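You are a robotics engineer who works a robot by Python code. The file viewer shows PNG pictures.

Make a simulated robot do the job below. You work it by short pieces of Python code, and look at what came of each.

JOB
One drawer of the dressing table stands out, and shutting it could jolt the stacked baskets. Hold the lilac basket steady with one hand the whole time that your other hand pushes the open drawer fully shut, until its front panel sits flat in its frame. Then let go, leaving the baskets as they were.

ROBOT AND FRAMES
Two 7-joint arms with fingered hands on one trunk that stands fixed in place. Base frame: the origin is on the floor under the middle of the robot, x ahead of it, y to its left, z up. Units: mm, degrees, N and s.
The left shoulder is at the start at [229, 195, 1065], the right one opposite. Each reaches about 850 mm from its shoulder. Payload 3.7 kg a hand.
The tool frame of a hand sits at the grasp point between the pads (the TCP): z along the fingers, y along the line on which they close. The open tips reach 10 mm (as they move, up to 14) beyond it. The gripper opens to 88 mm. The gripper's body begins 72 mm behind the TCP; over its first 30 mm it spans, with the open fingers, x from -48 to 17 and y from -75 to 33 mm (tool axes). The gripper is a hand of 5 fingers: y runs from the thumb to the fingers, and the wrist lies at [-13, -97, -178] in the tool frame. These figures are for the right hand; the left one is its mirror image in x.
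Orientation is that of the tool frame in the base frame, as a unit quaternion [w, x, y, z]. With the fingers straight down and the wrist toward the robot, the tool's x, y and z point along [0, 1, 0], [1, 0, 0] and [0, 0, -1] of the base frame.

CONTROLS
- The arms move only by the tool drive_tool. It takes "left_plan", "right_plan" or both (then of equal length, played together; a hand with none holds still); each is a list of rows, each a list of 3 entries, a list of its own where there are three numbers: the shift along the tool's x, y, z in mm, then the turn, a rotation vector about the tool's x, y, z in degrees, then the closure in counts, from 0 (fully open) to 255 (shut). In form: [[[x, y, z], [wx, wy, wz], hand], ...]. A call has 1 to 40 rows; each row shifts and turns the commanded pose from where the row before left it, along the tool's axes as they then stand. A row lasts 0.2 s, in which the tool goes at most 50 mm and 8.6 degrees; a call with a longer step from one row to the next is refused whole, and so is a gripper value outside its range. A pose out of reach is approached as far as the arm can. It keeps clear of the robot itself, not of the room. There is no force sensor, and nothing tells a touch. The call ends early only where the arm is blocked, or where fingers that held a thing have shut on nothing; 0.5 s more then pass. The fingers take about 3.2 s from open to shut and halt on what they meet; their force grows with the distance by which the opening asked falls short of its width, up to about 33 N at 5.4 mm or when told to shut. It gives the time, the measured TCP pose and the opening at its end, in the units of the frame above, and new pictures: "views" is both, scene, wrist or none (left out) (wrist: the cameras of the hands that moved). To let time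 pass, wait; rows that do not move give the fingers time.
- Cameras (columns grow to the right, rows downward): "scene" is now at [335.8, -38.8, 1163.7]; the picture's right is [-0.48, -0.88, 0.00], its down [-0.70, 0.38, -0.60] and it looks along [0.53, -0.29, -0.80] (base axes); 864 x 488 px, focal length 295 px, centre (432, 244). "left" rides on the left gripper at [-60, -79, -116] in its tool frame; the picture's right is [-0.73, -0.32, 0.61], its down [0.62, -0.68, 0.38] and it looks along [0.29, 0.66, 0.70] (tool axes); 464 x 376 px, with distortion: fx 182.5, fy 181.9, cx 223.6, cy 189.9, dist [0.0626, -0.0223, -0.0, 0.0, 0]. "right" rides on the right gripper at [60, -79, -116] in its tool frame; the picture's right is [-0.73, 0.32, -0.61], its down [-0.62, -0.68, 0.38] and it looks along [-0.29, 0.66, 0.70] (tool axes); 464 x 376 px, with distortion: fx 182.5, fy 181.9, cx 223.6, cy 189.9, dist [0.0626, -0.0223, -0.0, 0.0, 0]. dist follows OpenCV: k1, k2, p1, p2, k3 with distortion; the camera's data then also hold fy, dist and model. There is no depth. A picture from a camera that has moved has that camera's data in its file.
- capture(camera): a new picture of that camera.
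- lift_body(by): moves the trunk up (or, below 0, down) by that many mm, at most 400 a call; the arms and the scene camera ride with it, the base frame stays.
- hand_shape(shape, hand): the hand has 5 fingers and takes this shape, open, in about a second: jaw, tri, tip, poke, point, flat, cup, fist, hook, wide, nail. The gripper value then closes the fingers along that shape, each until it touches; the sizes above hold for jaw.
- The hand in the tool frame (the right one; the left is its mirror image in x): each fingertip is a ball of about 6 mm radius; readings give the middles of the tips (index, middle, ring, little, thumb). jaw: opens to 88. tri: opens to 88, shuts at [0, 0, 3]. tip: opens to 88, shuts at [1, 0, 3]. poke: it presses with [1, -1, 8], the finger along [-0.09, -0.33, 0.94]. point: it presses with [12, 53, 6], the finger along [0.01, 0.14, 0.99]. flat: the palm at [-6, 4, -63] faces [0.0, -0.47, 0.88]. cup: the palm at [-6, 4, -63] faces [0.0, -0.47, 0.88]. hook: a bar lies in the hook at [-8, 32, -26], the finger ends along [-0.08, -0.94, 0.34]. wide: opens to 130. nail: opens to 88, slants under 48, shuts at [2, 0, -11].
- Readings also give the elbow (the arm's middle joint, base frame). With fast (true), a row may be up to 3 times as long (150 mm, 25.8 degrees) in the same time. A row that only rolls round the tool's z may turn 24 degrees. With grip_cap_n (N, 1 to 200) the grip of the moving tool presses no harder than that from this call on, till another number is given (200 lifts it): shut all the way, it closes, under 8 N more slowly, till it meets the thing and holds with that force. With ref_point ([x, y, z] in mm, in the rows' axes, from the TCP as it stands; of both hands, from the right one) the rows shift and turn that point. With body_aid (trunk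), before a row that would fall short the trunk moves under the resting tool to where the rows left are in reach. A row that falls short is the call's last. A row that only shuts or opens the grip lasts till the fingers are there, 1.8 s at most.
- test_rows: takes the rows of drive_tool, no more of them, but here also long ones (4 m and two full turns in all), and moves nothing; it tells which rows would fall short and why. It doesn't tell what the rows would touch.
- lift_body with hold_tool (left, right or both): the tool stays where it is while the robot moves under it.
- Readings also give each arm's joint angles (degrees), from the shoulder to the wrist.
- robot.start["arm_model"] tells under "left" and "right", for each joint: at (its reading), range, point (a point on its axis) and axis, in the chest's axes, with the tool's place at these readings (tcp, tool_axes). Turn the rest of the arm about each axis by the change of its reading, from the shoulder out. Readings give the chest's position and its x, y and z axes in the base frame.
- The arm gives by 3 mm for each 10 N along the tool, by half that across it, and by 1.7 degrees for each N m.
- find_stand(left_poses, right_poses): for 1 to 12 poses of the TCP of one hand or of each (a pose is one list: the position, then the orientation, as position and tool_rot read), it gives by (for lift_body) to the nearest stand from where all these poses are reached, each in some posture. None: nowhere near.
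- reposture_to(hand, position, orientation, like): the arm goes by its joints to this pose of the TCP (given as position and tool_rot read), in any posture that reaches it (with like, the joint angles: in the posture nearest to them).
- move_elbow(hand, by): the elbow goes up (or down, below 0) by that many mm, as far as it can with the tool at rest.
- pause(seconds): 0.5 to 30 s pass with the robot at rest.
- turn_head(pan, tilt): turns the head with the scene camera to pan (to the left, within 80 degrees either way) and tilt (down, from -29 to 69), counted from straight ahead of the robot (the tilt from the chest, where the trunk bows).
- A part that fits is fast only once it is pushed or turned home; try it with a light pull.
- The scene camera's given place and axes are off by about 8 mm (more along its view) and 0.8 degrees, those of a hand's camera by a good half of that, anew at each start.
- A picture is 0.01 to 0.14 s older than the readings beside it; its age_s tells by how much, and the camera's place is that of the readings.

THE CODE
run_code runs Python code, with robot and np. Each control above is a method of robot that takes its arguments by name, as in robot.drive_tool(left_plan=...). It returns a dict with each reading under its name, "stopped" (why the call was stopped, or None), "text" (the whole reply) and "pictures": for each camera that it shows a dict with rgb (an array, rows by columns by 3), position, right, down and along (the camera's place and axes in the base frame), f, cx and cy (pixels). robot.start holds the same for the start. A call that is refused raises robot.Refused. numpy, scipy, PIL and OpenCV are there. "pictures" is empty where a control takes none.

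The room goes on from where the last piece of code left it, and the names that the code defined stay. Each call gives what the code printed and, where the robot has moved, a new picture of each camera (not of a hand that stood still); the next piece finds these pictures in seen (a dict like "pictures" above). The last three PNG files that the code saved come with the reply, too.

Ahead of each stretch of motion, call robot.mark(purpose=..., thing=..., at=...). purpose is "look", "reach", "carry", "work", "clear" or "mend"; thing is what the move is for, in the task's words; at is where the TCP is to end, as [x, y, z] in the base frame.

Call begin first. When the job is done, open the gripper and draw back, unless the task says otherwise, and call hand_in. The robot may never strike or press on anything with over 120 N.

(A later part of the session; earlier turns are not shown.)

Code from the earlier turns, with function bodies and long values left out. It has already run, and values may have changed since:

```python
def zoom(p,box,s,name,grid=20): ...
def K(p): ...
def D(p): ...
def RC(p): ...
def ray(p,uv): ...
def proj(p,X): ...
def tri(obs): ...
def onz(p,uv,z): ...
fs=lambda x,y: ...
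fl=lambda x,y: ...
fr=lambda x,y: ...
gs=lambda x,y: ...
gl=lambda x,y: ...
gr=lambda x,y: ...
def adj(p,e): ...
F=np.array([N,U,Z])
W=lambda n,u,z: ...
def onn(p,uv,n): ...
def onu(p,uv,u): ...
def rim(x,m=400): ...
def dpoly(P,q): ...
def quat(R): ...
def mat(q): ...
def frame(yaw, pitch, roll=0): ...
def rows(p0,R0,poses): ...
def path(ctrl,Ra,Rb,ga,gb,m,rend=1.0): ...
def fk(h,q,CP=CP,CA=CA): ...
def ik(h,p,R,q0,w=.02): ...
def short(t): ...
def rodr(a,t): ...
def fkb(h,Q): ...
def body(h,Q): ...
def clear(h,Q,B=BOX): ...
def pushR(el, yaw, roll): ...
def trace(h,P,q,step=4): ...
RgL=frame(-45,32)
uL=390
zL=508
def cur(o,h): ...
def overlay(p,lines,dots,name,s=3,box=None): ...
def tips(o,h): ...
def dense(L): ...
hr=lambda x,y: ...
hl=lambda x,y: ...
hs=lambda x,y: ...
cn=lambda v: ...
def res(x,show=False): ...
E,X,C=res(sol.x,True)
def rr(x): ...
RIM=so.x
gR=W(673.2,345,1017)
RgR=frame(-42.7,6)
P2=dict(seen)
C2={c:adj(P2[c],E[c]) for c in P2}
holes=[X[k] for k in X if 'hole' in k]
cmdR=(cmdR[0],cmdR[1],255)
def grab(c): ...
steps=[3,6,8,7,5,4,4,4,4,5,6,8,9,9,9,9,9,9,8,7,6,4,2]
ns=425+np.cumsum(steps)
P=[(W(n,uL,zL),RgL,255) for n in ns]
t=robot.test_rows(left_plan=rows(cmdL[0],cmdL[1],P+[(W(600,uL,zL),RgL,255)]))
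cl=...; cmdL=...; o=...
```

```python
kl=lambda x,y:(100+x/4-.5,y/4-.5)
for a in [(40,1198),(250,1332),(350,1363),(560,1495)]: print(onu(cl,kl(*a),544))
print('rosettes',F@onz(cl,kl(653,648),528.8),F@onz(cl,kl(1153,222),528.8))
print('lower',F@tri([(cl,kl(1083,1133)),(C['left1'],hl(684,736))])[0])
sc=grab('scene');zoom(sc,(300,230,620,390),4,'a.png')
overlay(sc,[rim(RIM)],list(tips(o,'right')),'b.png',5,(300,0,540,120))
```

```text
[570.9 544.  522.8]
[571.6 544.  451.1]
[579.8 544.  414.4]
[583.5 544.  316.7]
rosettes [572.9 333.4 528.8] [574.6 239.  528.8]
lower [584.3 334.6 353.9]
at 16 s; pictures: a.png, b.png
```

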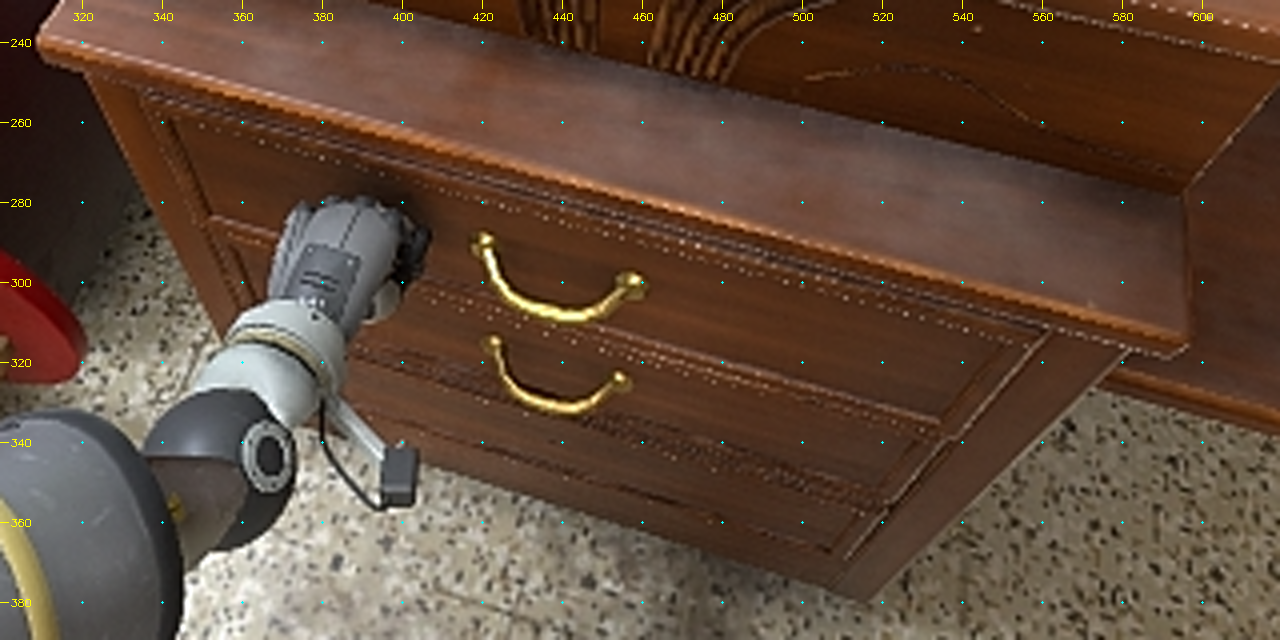

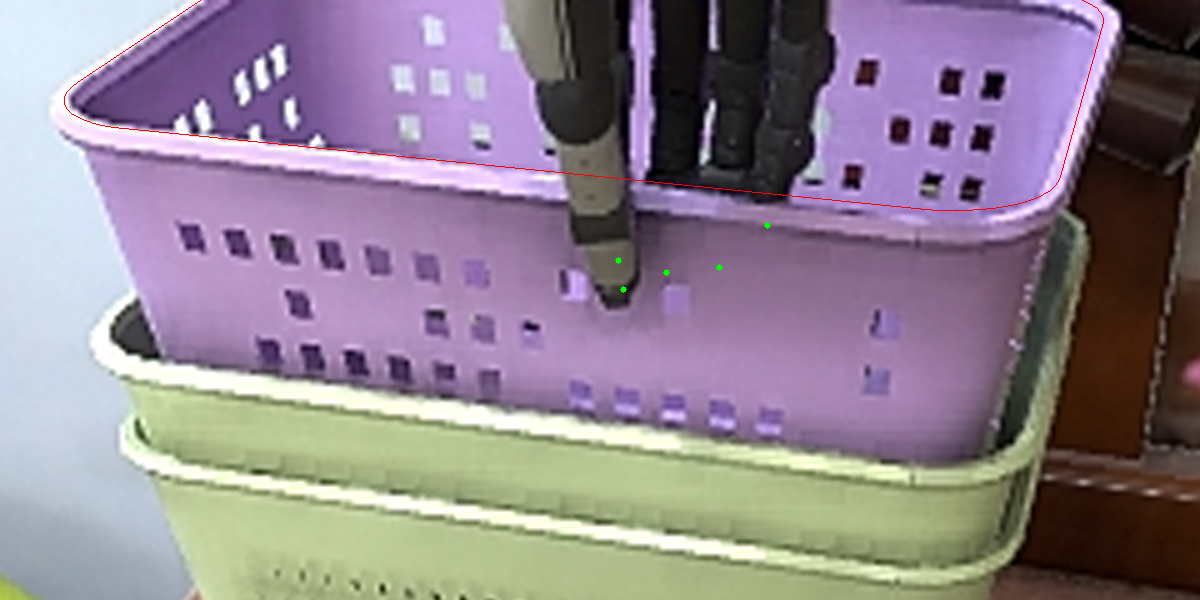

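```python
P=[(W(n,uL,zL),RgL,255) for n in [572,574.5,577,579,581,582.5,583.5]]
robot.mark(purpose='work',thing='open drawer',at=P[-1][0].tolist())
o=robot.drive_tool(left_plan=rows(cmdL[0],cmdL[1],P));cmdL=P[-1];print(o['text'])
print(F@cur(o,'left')[0],F@cur(o,'right')[0])
cl=grab('left');b=dict(cl);b['rgb']=(255*(b['rgb']/255.)**.6).astype(np.uint8);zoom(b,(100,0,464,376),4,'c.png')
sc=grab('scene');zoom(sc,(300,230,620,390),4,'a.png')
```

```text
t: 17.1
left_position: [684.2, -136.5, 507.7]
left_tool_rot: [0.257, 0.889, 0.364, 0.103]
left_finger_gap: 0.0
left_shape: fist
left_fingertips: [[-4.1, -3.5, -49.3], [8.3, -6.1, -47.3], [21.2, -8.5, -52.5], [31.0, -8.8, -56.3], [-15.2, 14.0, -17.3]]
left_joint angles: [81.6, 4.2, -107.5, 50.6, -74.5, -26.3, 144.2]
left_elbow: [454.5, 194.2, 818.3]
right_position: [718.2, -232.4, 1016.5]
right_tool_rot: [0.049, 0.914, 0.402, 0.02]
right_finger_gap: 0.0
right_shape: jaw
right_fingertips: [[4.3, 2.7, 2.8], [-8.9, 2.0, 4.1], [-23.3, 1.1, 1.0], [-35.8, 1.2, -10.0], [-0.5, -9.7, 3.5]]
right_joint angles: [-5.8, 140.1, 50.8, 110.3, -102.0, 83.4, -75.0]
right_elbow: [426.6, -388.1, 1246.5]
left joints allow a turn about the tool's z of: [30.0, -130.0]
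trunk travel left (down, up): [-94.0, 322.0]
chest position: [212.8, 0.7, 1077.6]
chest axes: [[0.7927, -0.0002, -0.6096], [0.0, 1.0, -0.0004], [0.6096, 0.0004, 0.7927]]
head pan, tilt: [-28.8, 52.8]
[580.4 387.2 507.7] [ 672.2  343.4 1016.5]
at 17 s; pictures: scene, left, c.png, a.png
```

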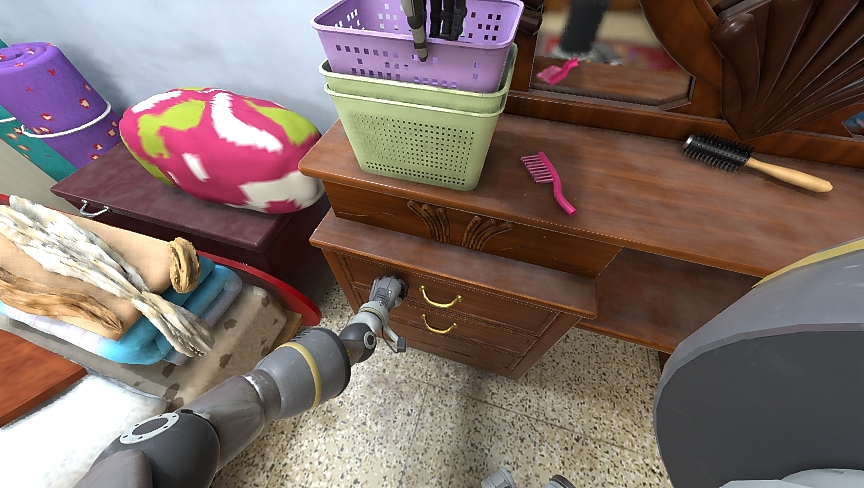

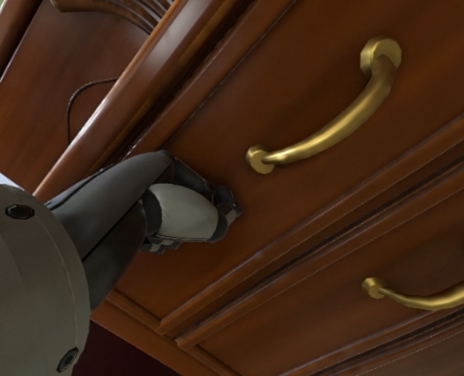

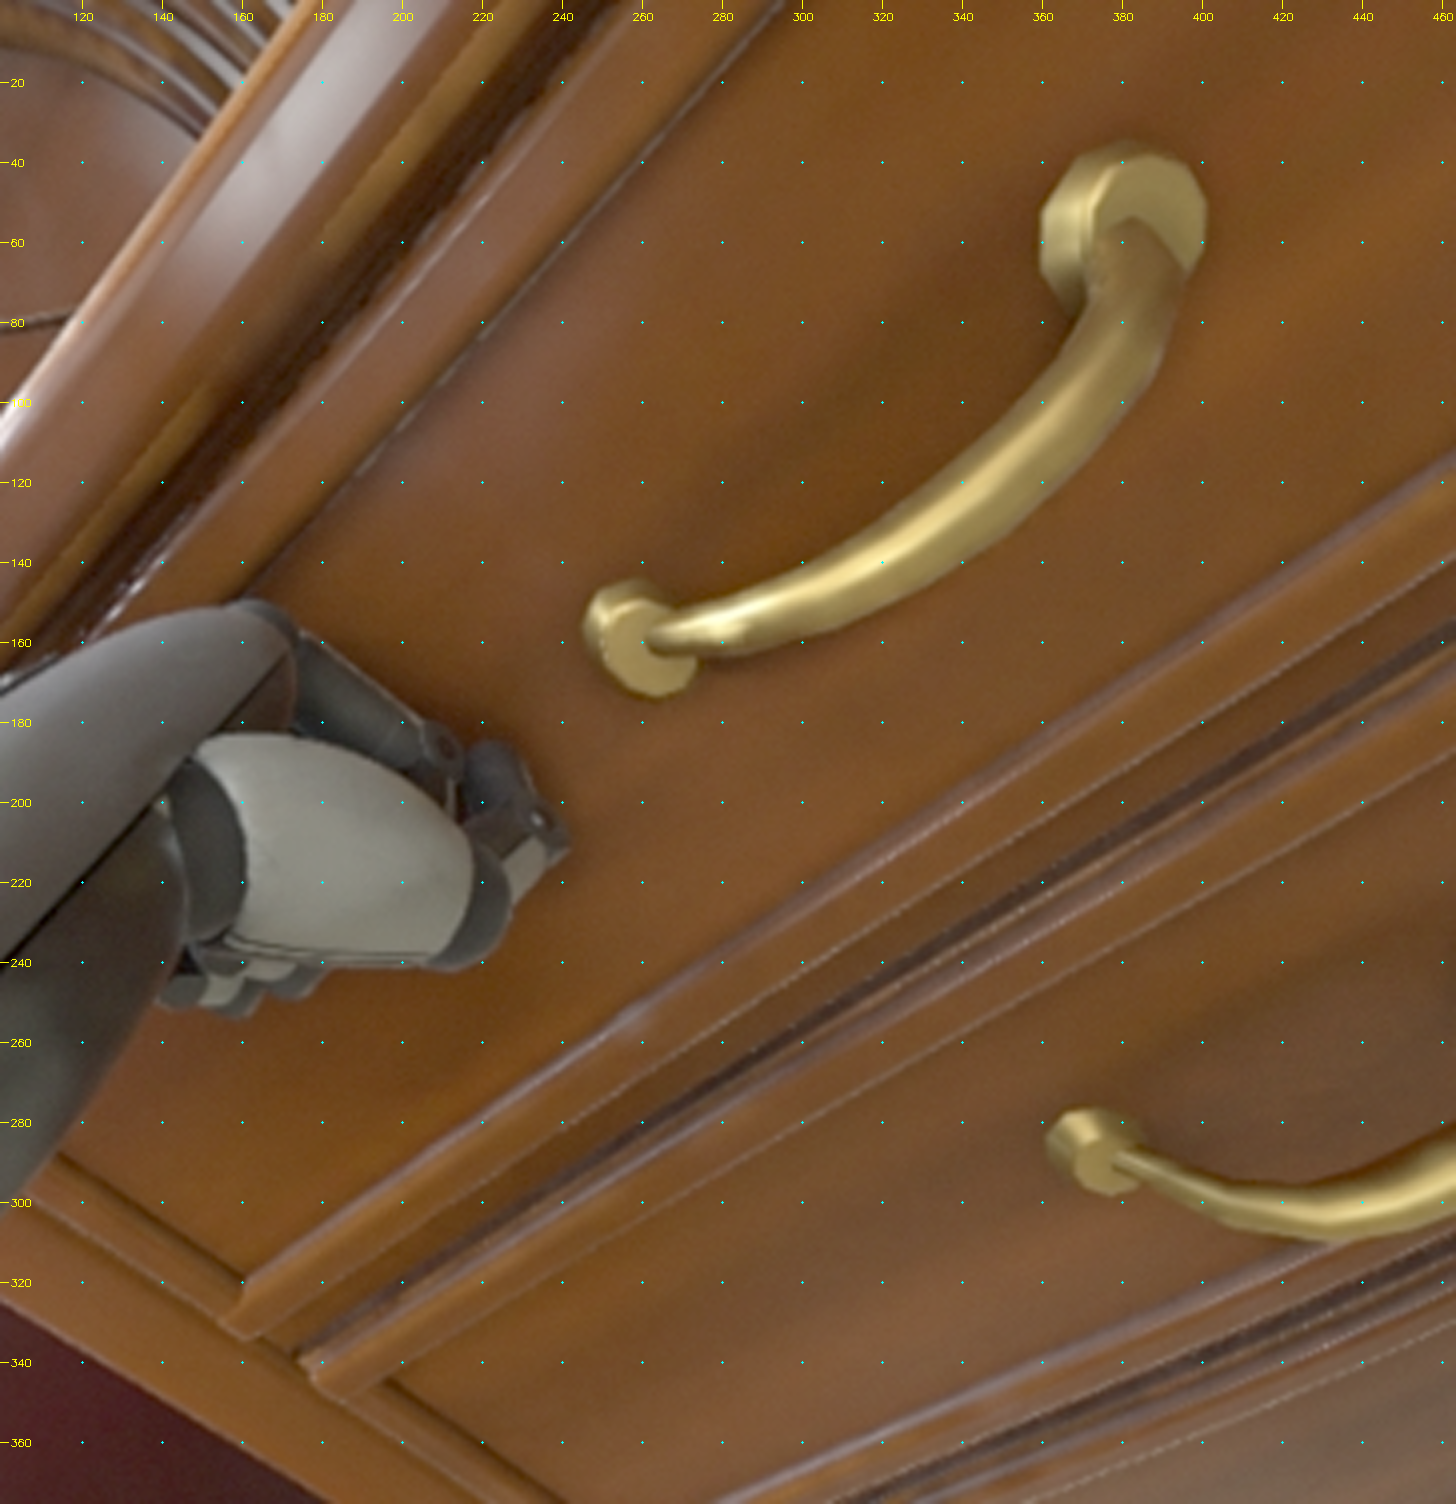

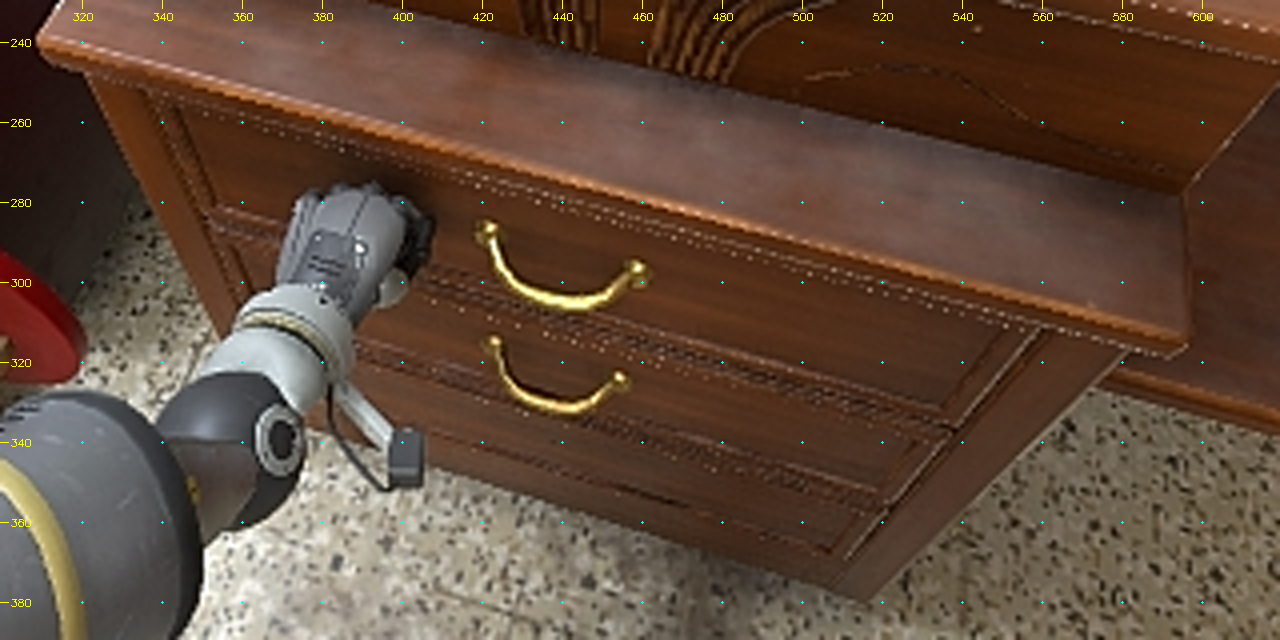

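```python
P=path([cmdL[0],W(520,uL,zL+5),W(450,uL+10,zL+60)],RgL,RgL,255,255,8)
robot.mark(purpose='clear',thing='open drawer',at=P[-1][0].tolist())
o=robot.drive_tool(left_plan=rows(cmdL[0],cmdL[1],P));cmdL=P[-1];print(o['stopped'],F@cur(o,'left')[0],F@cur(o,'right')[0])
cl=grab('left');b=dict(cl);b['rgb']=(255*(b['rgb']/255.)**.6).astype(np.uint8);zoom(b,(100,0,464,376),4,'c.png')
sc=grab('scene');zoom(sc,(300,230,620,390),4,'a.png')
cr=grab('right');overlay(cr,[dense(rim(RIM))],holes+list(tips(o,'right')),'b.png',4,(0,0,340,320))
```

```text
None [450.2 397.4 568.8] [ 672.7  343.3 1016.2]
at 19 s; pictures: scene, left, c.png, a.png, b.png
```

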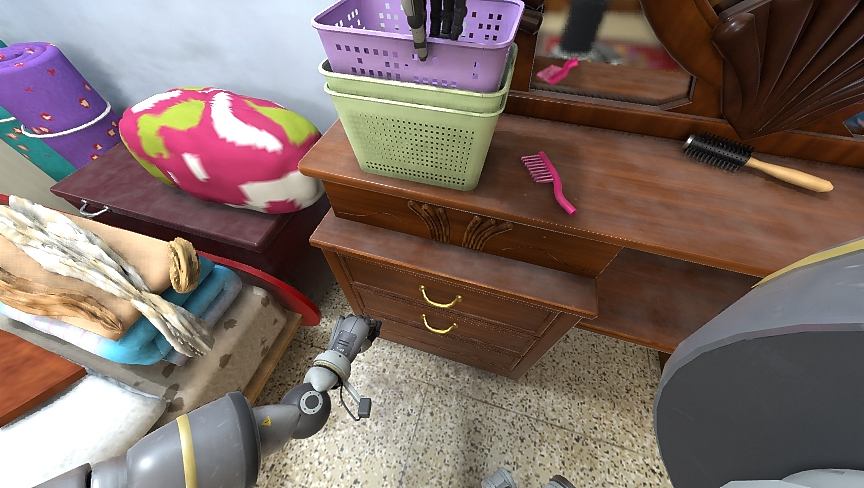

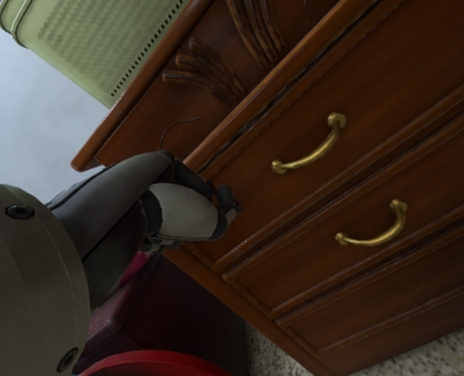

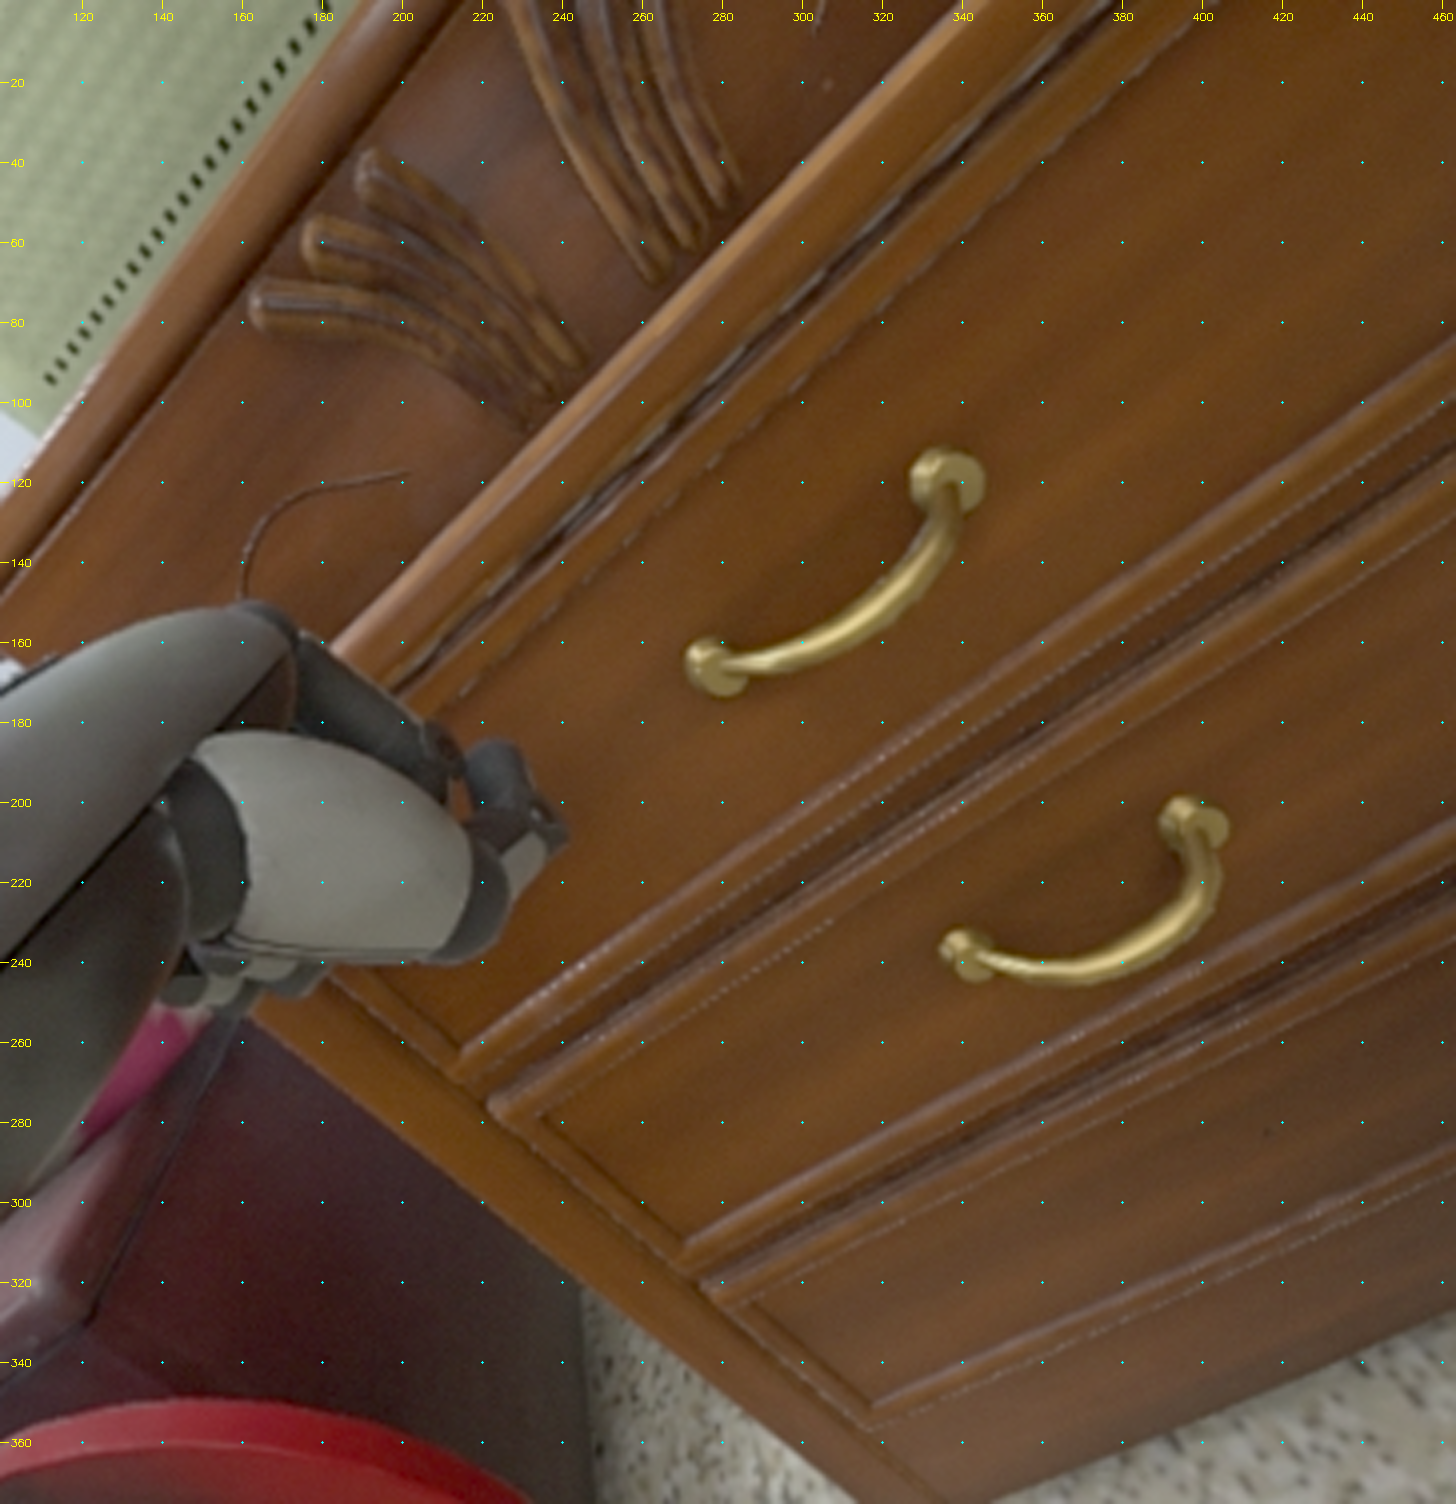

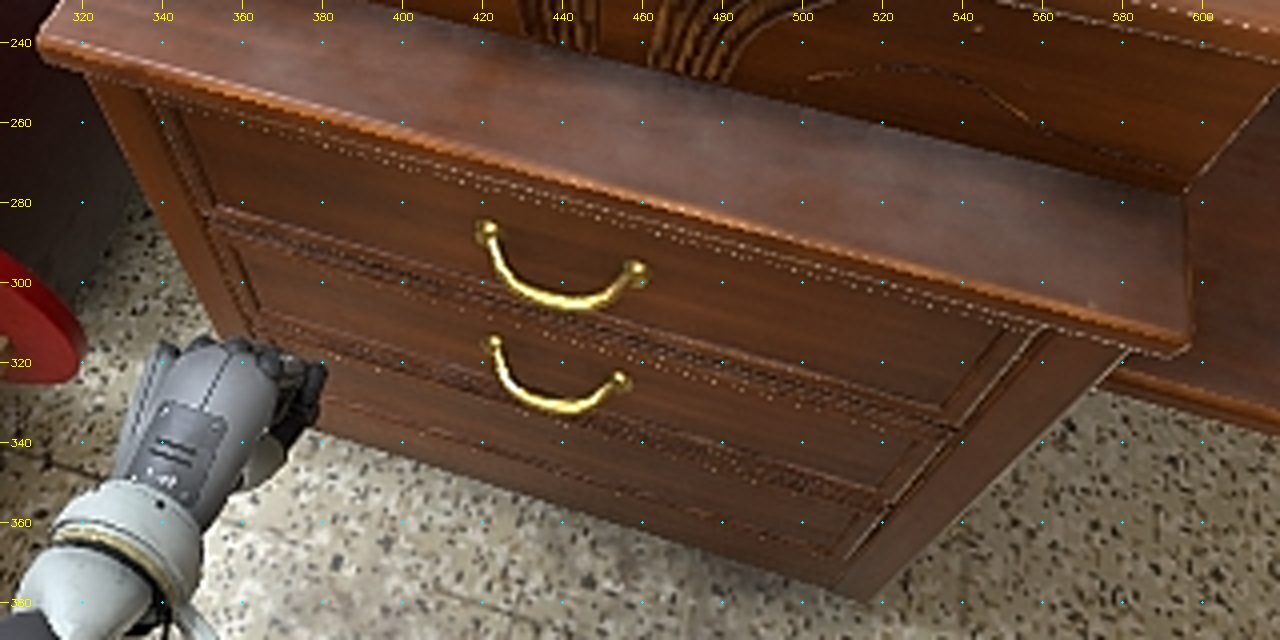

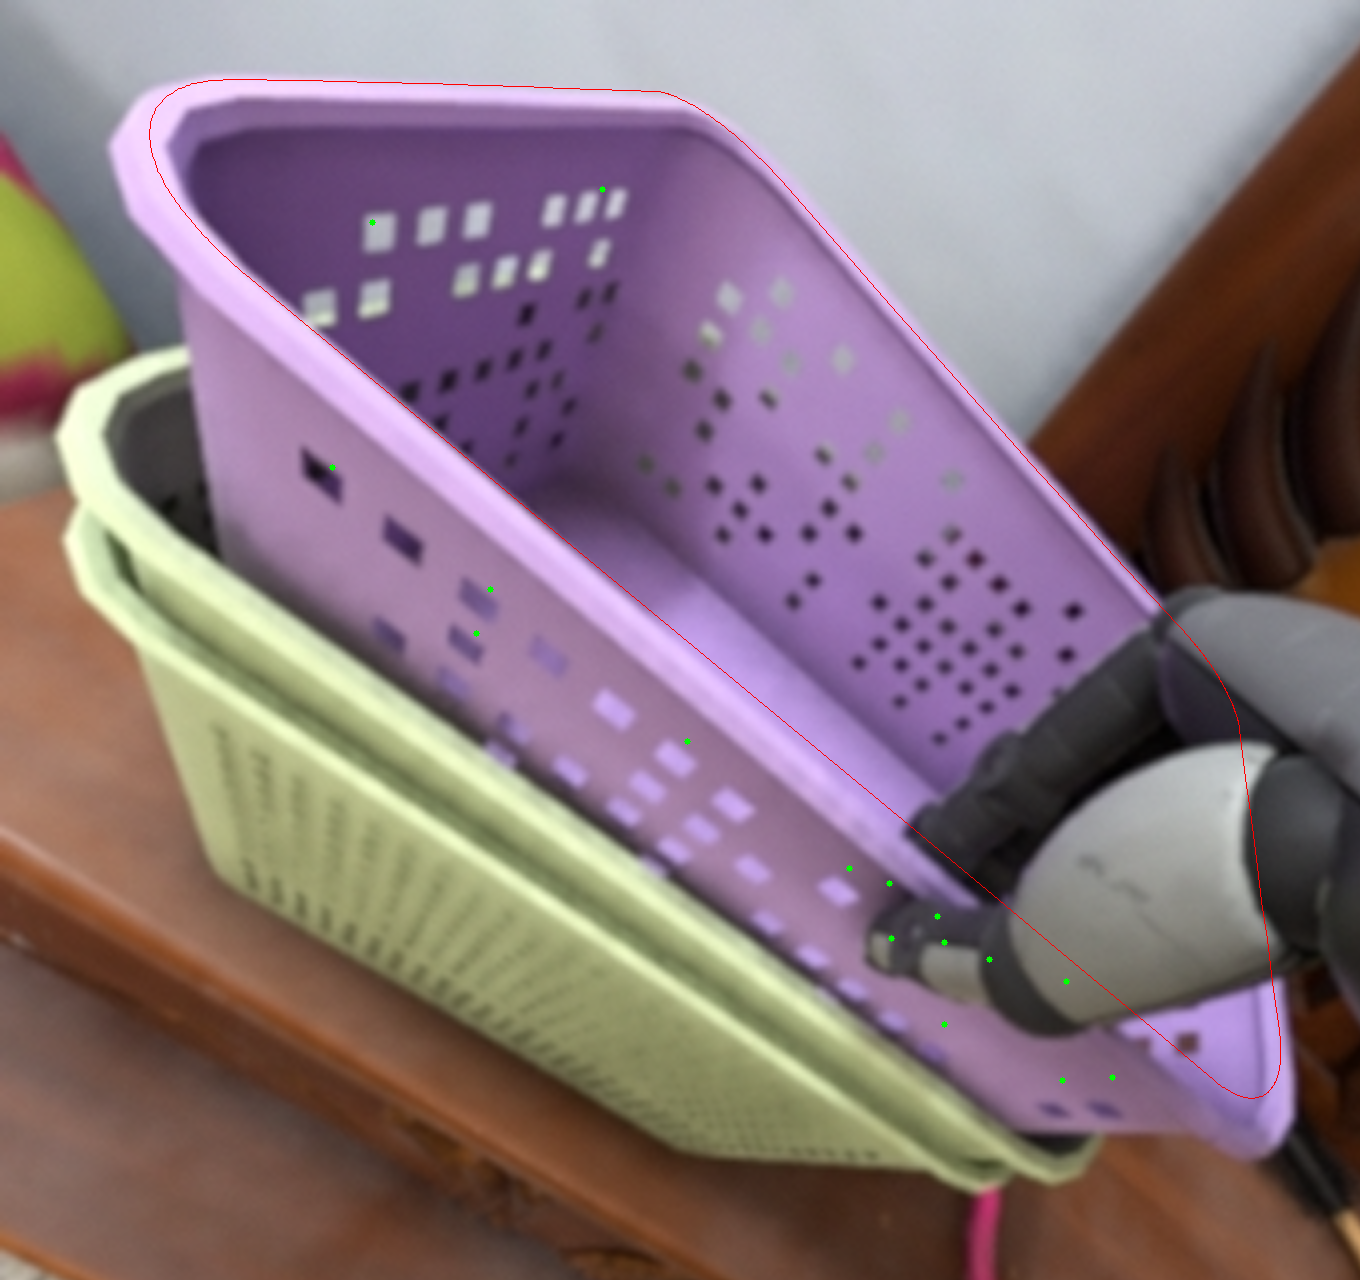

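```python
end=W(585,290,1105)
P=path([gR,W(668,345,1090),W(665,345,1115),end],RgR,frame(-35,6),120,0,11)
plan=[[[0,0,0],[0,0,0],120]]+rows(gR,RgR,P)
for p,R,g in P: print(F@p,round(g))
t=robot.test_rows(right_plan=plan);print(short(t))
if t['text'].startswith('every row'):
    robot.mark(purpose='clear',thing='lilac basket',at=end.tolist())
    o=robot.drive_tool(right_plan=plan[:1]);print(o['right_finger_gap'],o['right_fingertips'])
    if o['right_finger_gap']>35:
        o=robot.drive_tool(right_plan=plan[1:]);cmdR=P[-1];print(o['text'])
    sc=grab('scene');overlay(sc,[rim(RIM)],holes,'b.png',5,(300,0,540,200))
    overlay(C['scene'],[rim(RIM)],holes,'a.png',5,(300,0,540,200))
    cr=grab('right');overlay(cr,[dense(rim(RIM))],holes,'c.png',4,(0,0,340,320))
```

```text
[ 672.9  345.  1020.9] 117
[ 672.1  345.  1031.7] 110
[ 670.6  344.8 1047.7] 98
[ 667.6  343.8 1067.4] 84
[ 660.1  339.9 1087.8] 68
[ 644.9  330.4 1101.7] 52
[ 626.9  318.5 1106.4] 36
[ 610.4  307.4 1107.1] 22
[ 597.1  298.3 1106.3] 10
[ 588.2  292.2 1105.4] 3
[ 585.  290. 1105.] 0
every row is in reach
47.0 [[5.4, 28.7, 2.7], [-9.0, 28.4, 3.5], [-23.4, 30.5, 0.0], [-35.1, 31.2, -11.0], [0.1, -31.8, 3.1]]
t: 23.6
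left_position: [599.5, -37.7, 568.3]
left_tool_rot: [0.255, 0.889, 0.366, 0.103]
left_finger_gap: 0.0
left_shape: fist
left_fingertips: [[-4.1, -3.5, -49.3], [8.3, -6.1, -47.3], [21.2, -8.5, -52.5], [31.0, -8.8, -56.3], [-16.1, 15.0, -15.9]]
left_joint angles: [84.1, 30.6, -109.5, 93.2, -56.3, -36.4, 117.0]
left_elbow: [438.4, 339.7, 853.3]
right_position: [618.6, -206.7, 1105.0]
right_tool_rot: [0.046, 0.886, 0.461, 0.025]
right_finger_gap: 81.8
right_shape: jaw
right_fingertips: [[4.9, 47.2, 2.6], [-8.9, 49.7, 3.5], [-23.6, 50.6, 0.3], [-35.3, 48.2, -16.3], [0.4, -50.4, 1.3]]
right_joint angles: [9.4, 133.7, 58.6, 123.4, -90.0, 92.0, -80.5]
right_elbow: [359.2, -419.9, 1274.0]
right joints allow a turn about the tool's z of: [50.0, -70.0]
trunk travel left (down, up): [-94.0, 322.0]
chest position: [211.7, 0.9, 1078.9]
chest axes: [[0.7934, 0.0, -0.6086], [0.0, 1.0, 0.0], [0.6086, 0.0, 0.7934]]
head pan, tilt: [-28.8, 52.8]
at 25 s; pictures: scene, right, b.png, a.png, c.png
```

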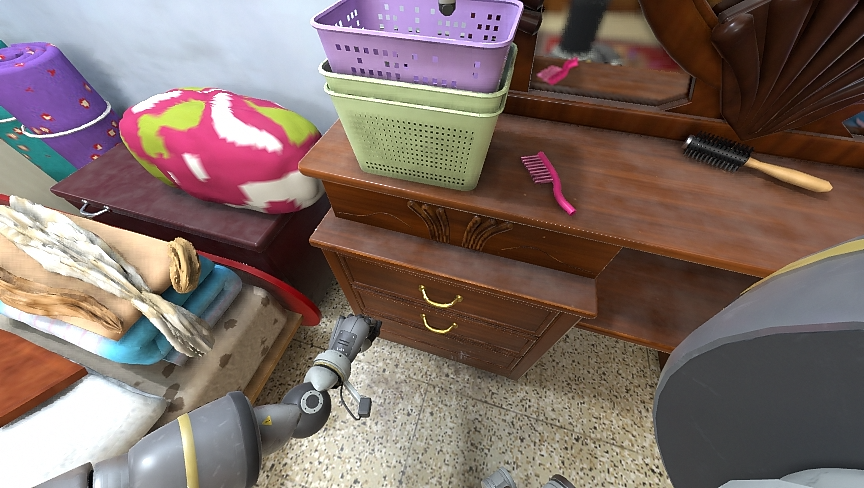

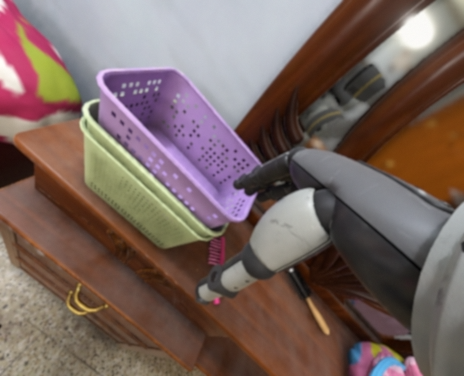

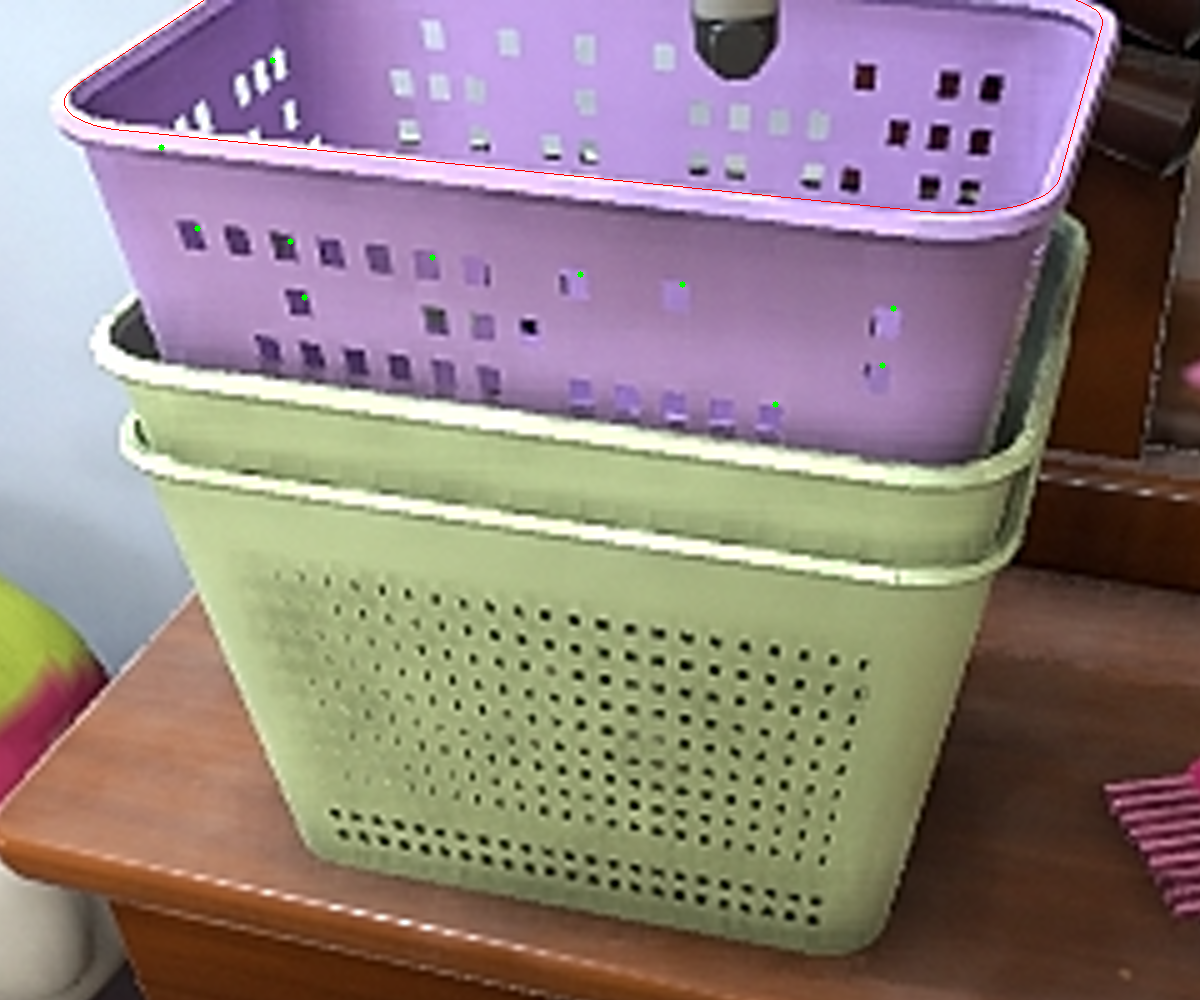

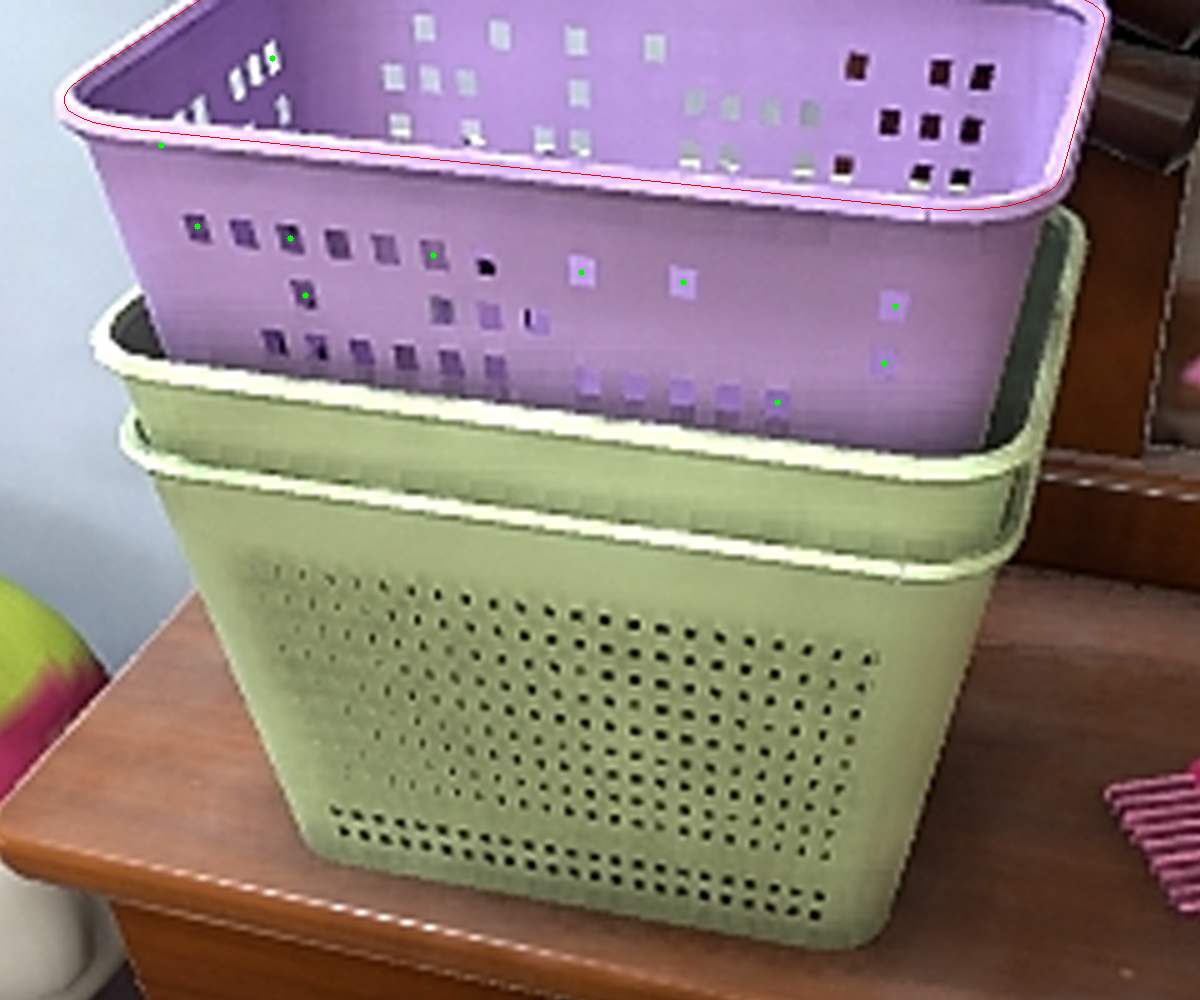

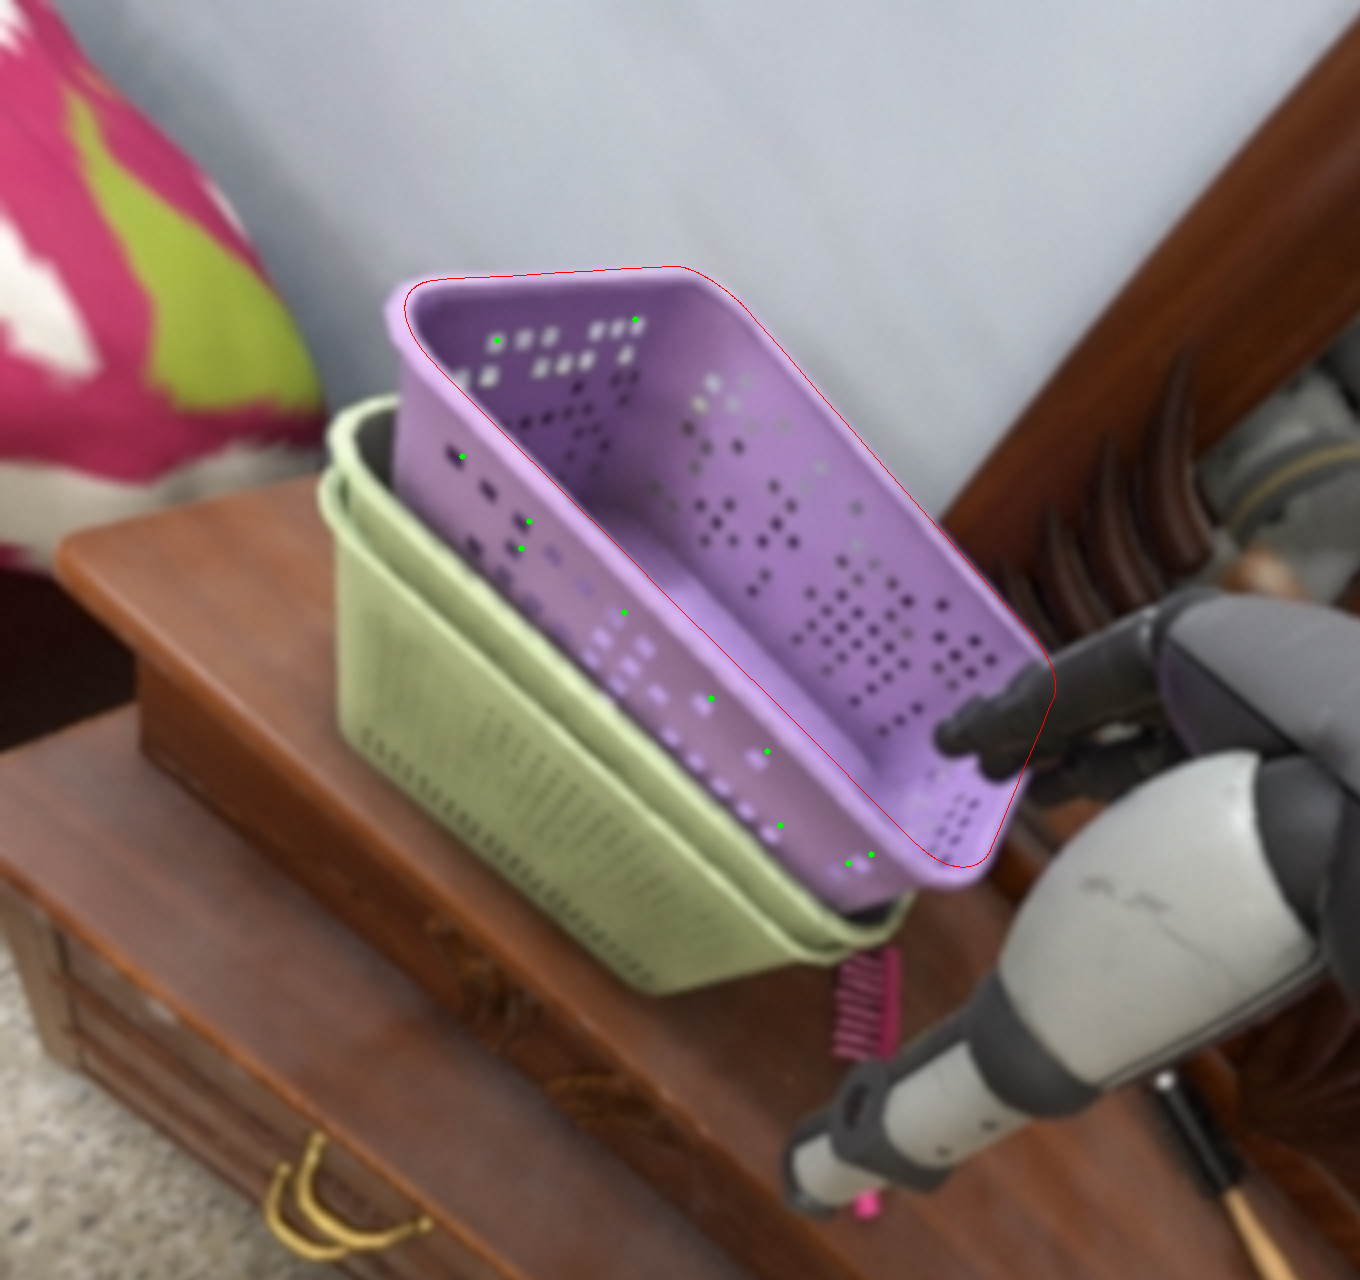

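```python
robot.mark(purpose='clear',thing='open drawer',at=cmdL[0].tolist())
o=robot.hand_shape(shape='jaw',hand='left');print(o['left_finger_gap'],o['right_finger_gap'],tips(o,'left')@F.T,tips(o,'right')@F.T)
```

```text
80.7 81.4 [[490.6 390.6 588.8]
 [488.7 406.3 587.6]
 [486.9 420.  588.5]
 [476.2 432.3 598.7]
 [411.3 394.4 541. ]] [[ 627.6  303.2 1106.8]
 [ 633.9  290.8 1106.8]
 [ 637.   276.5 1110. ]
 [ 635.   264.2 1126.3]
 [ 534.1  282.7 1098.5]]
at 26 s; pictures: scene, left
```

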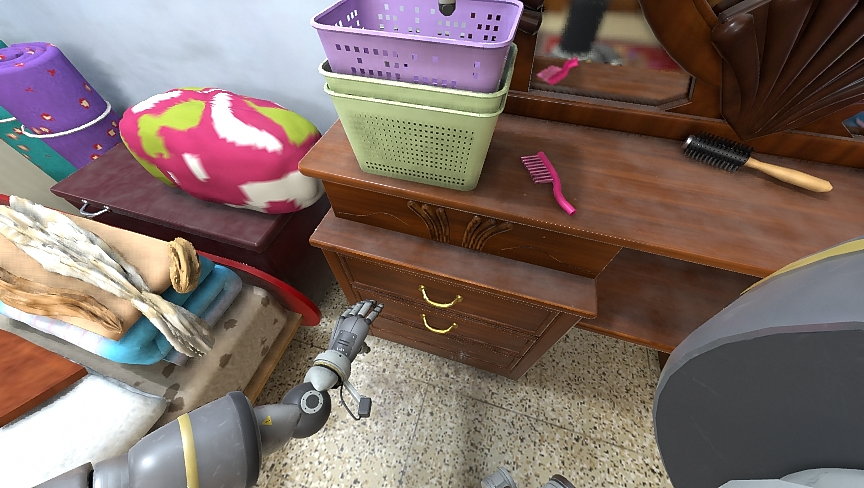

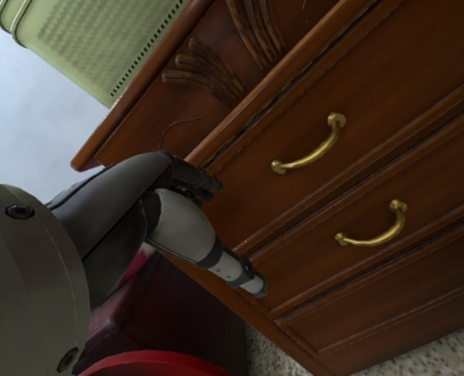

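Request:
hand_in()

```text
Handed in.
```

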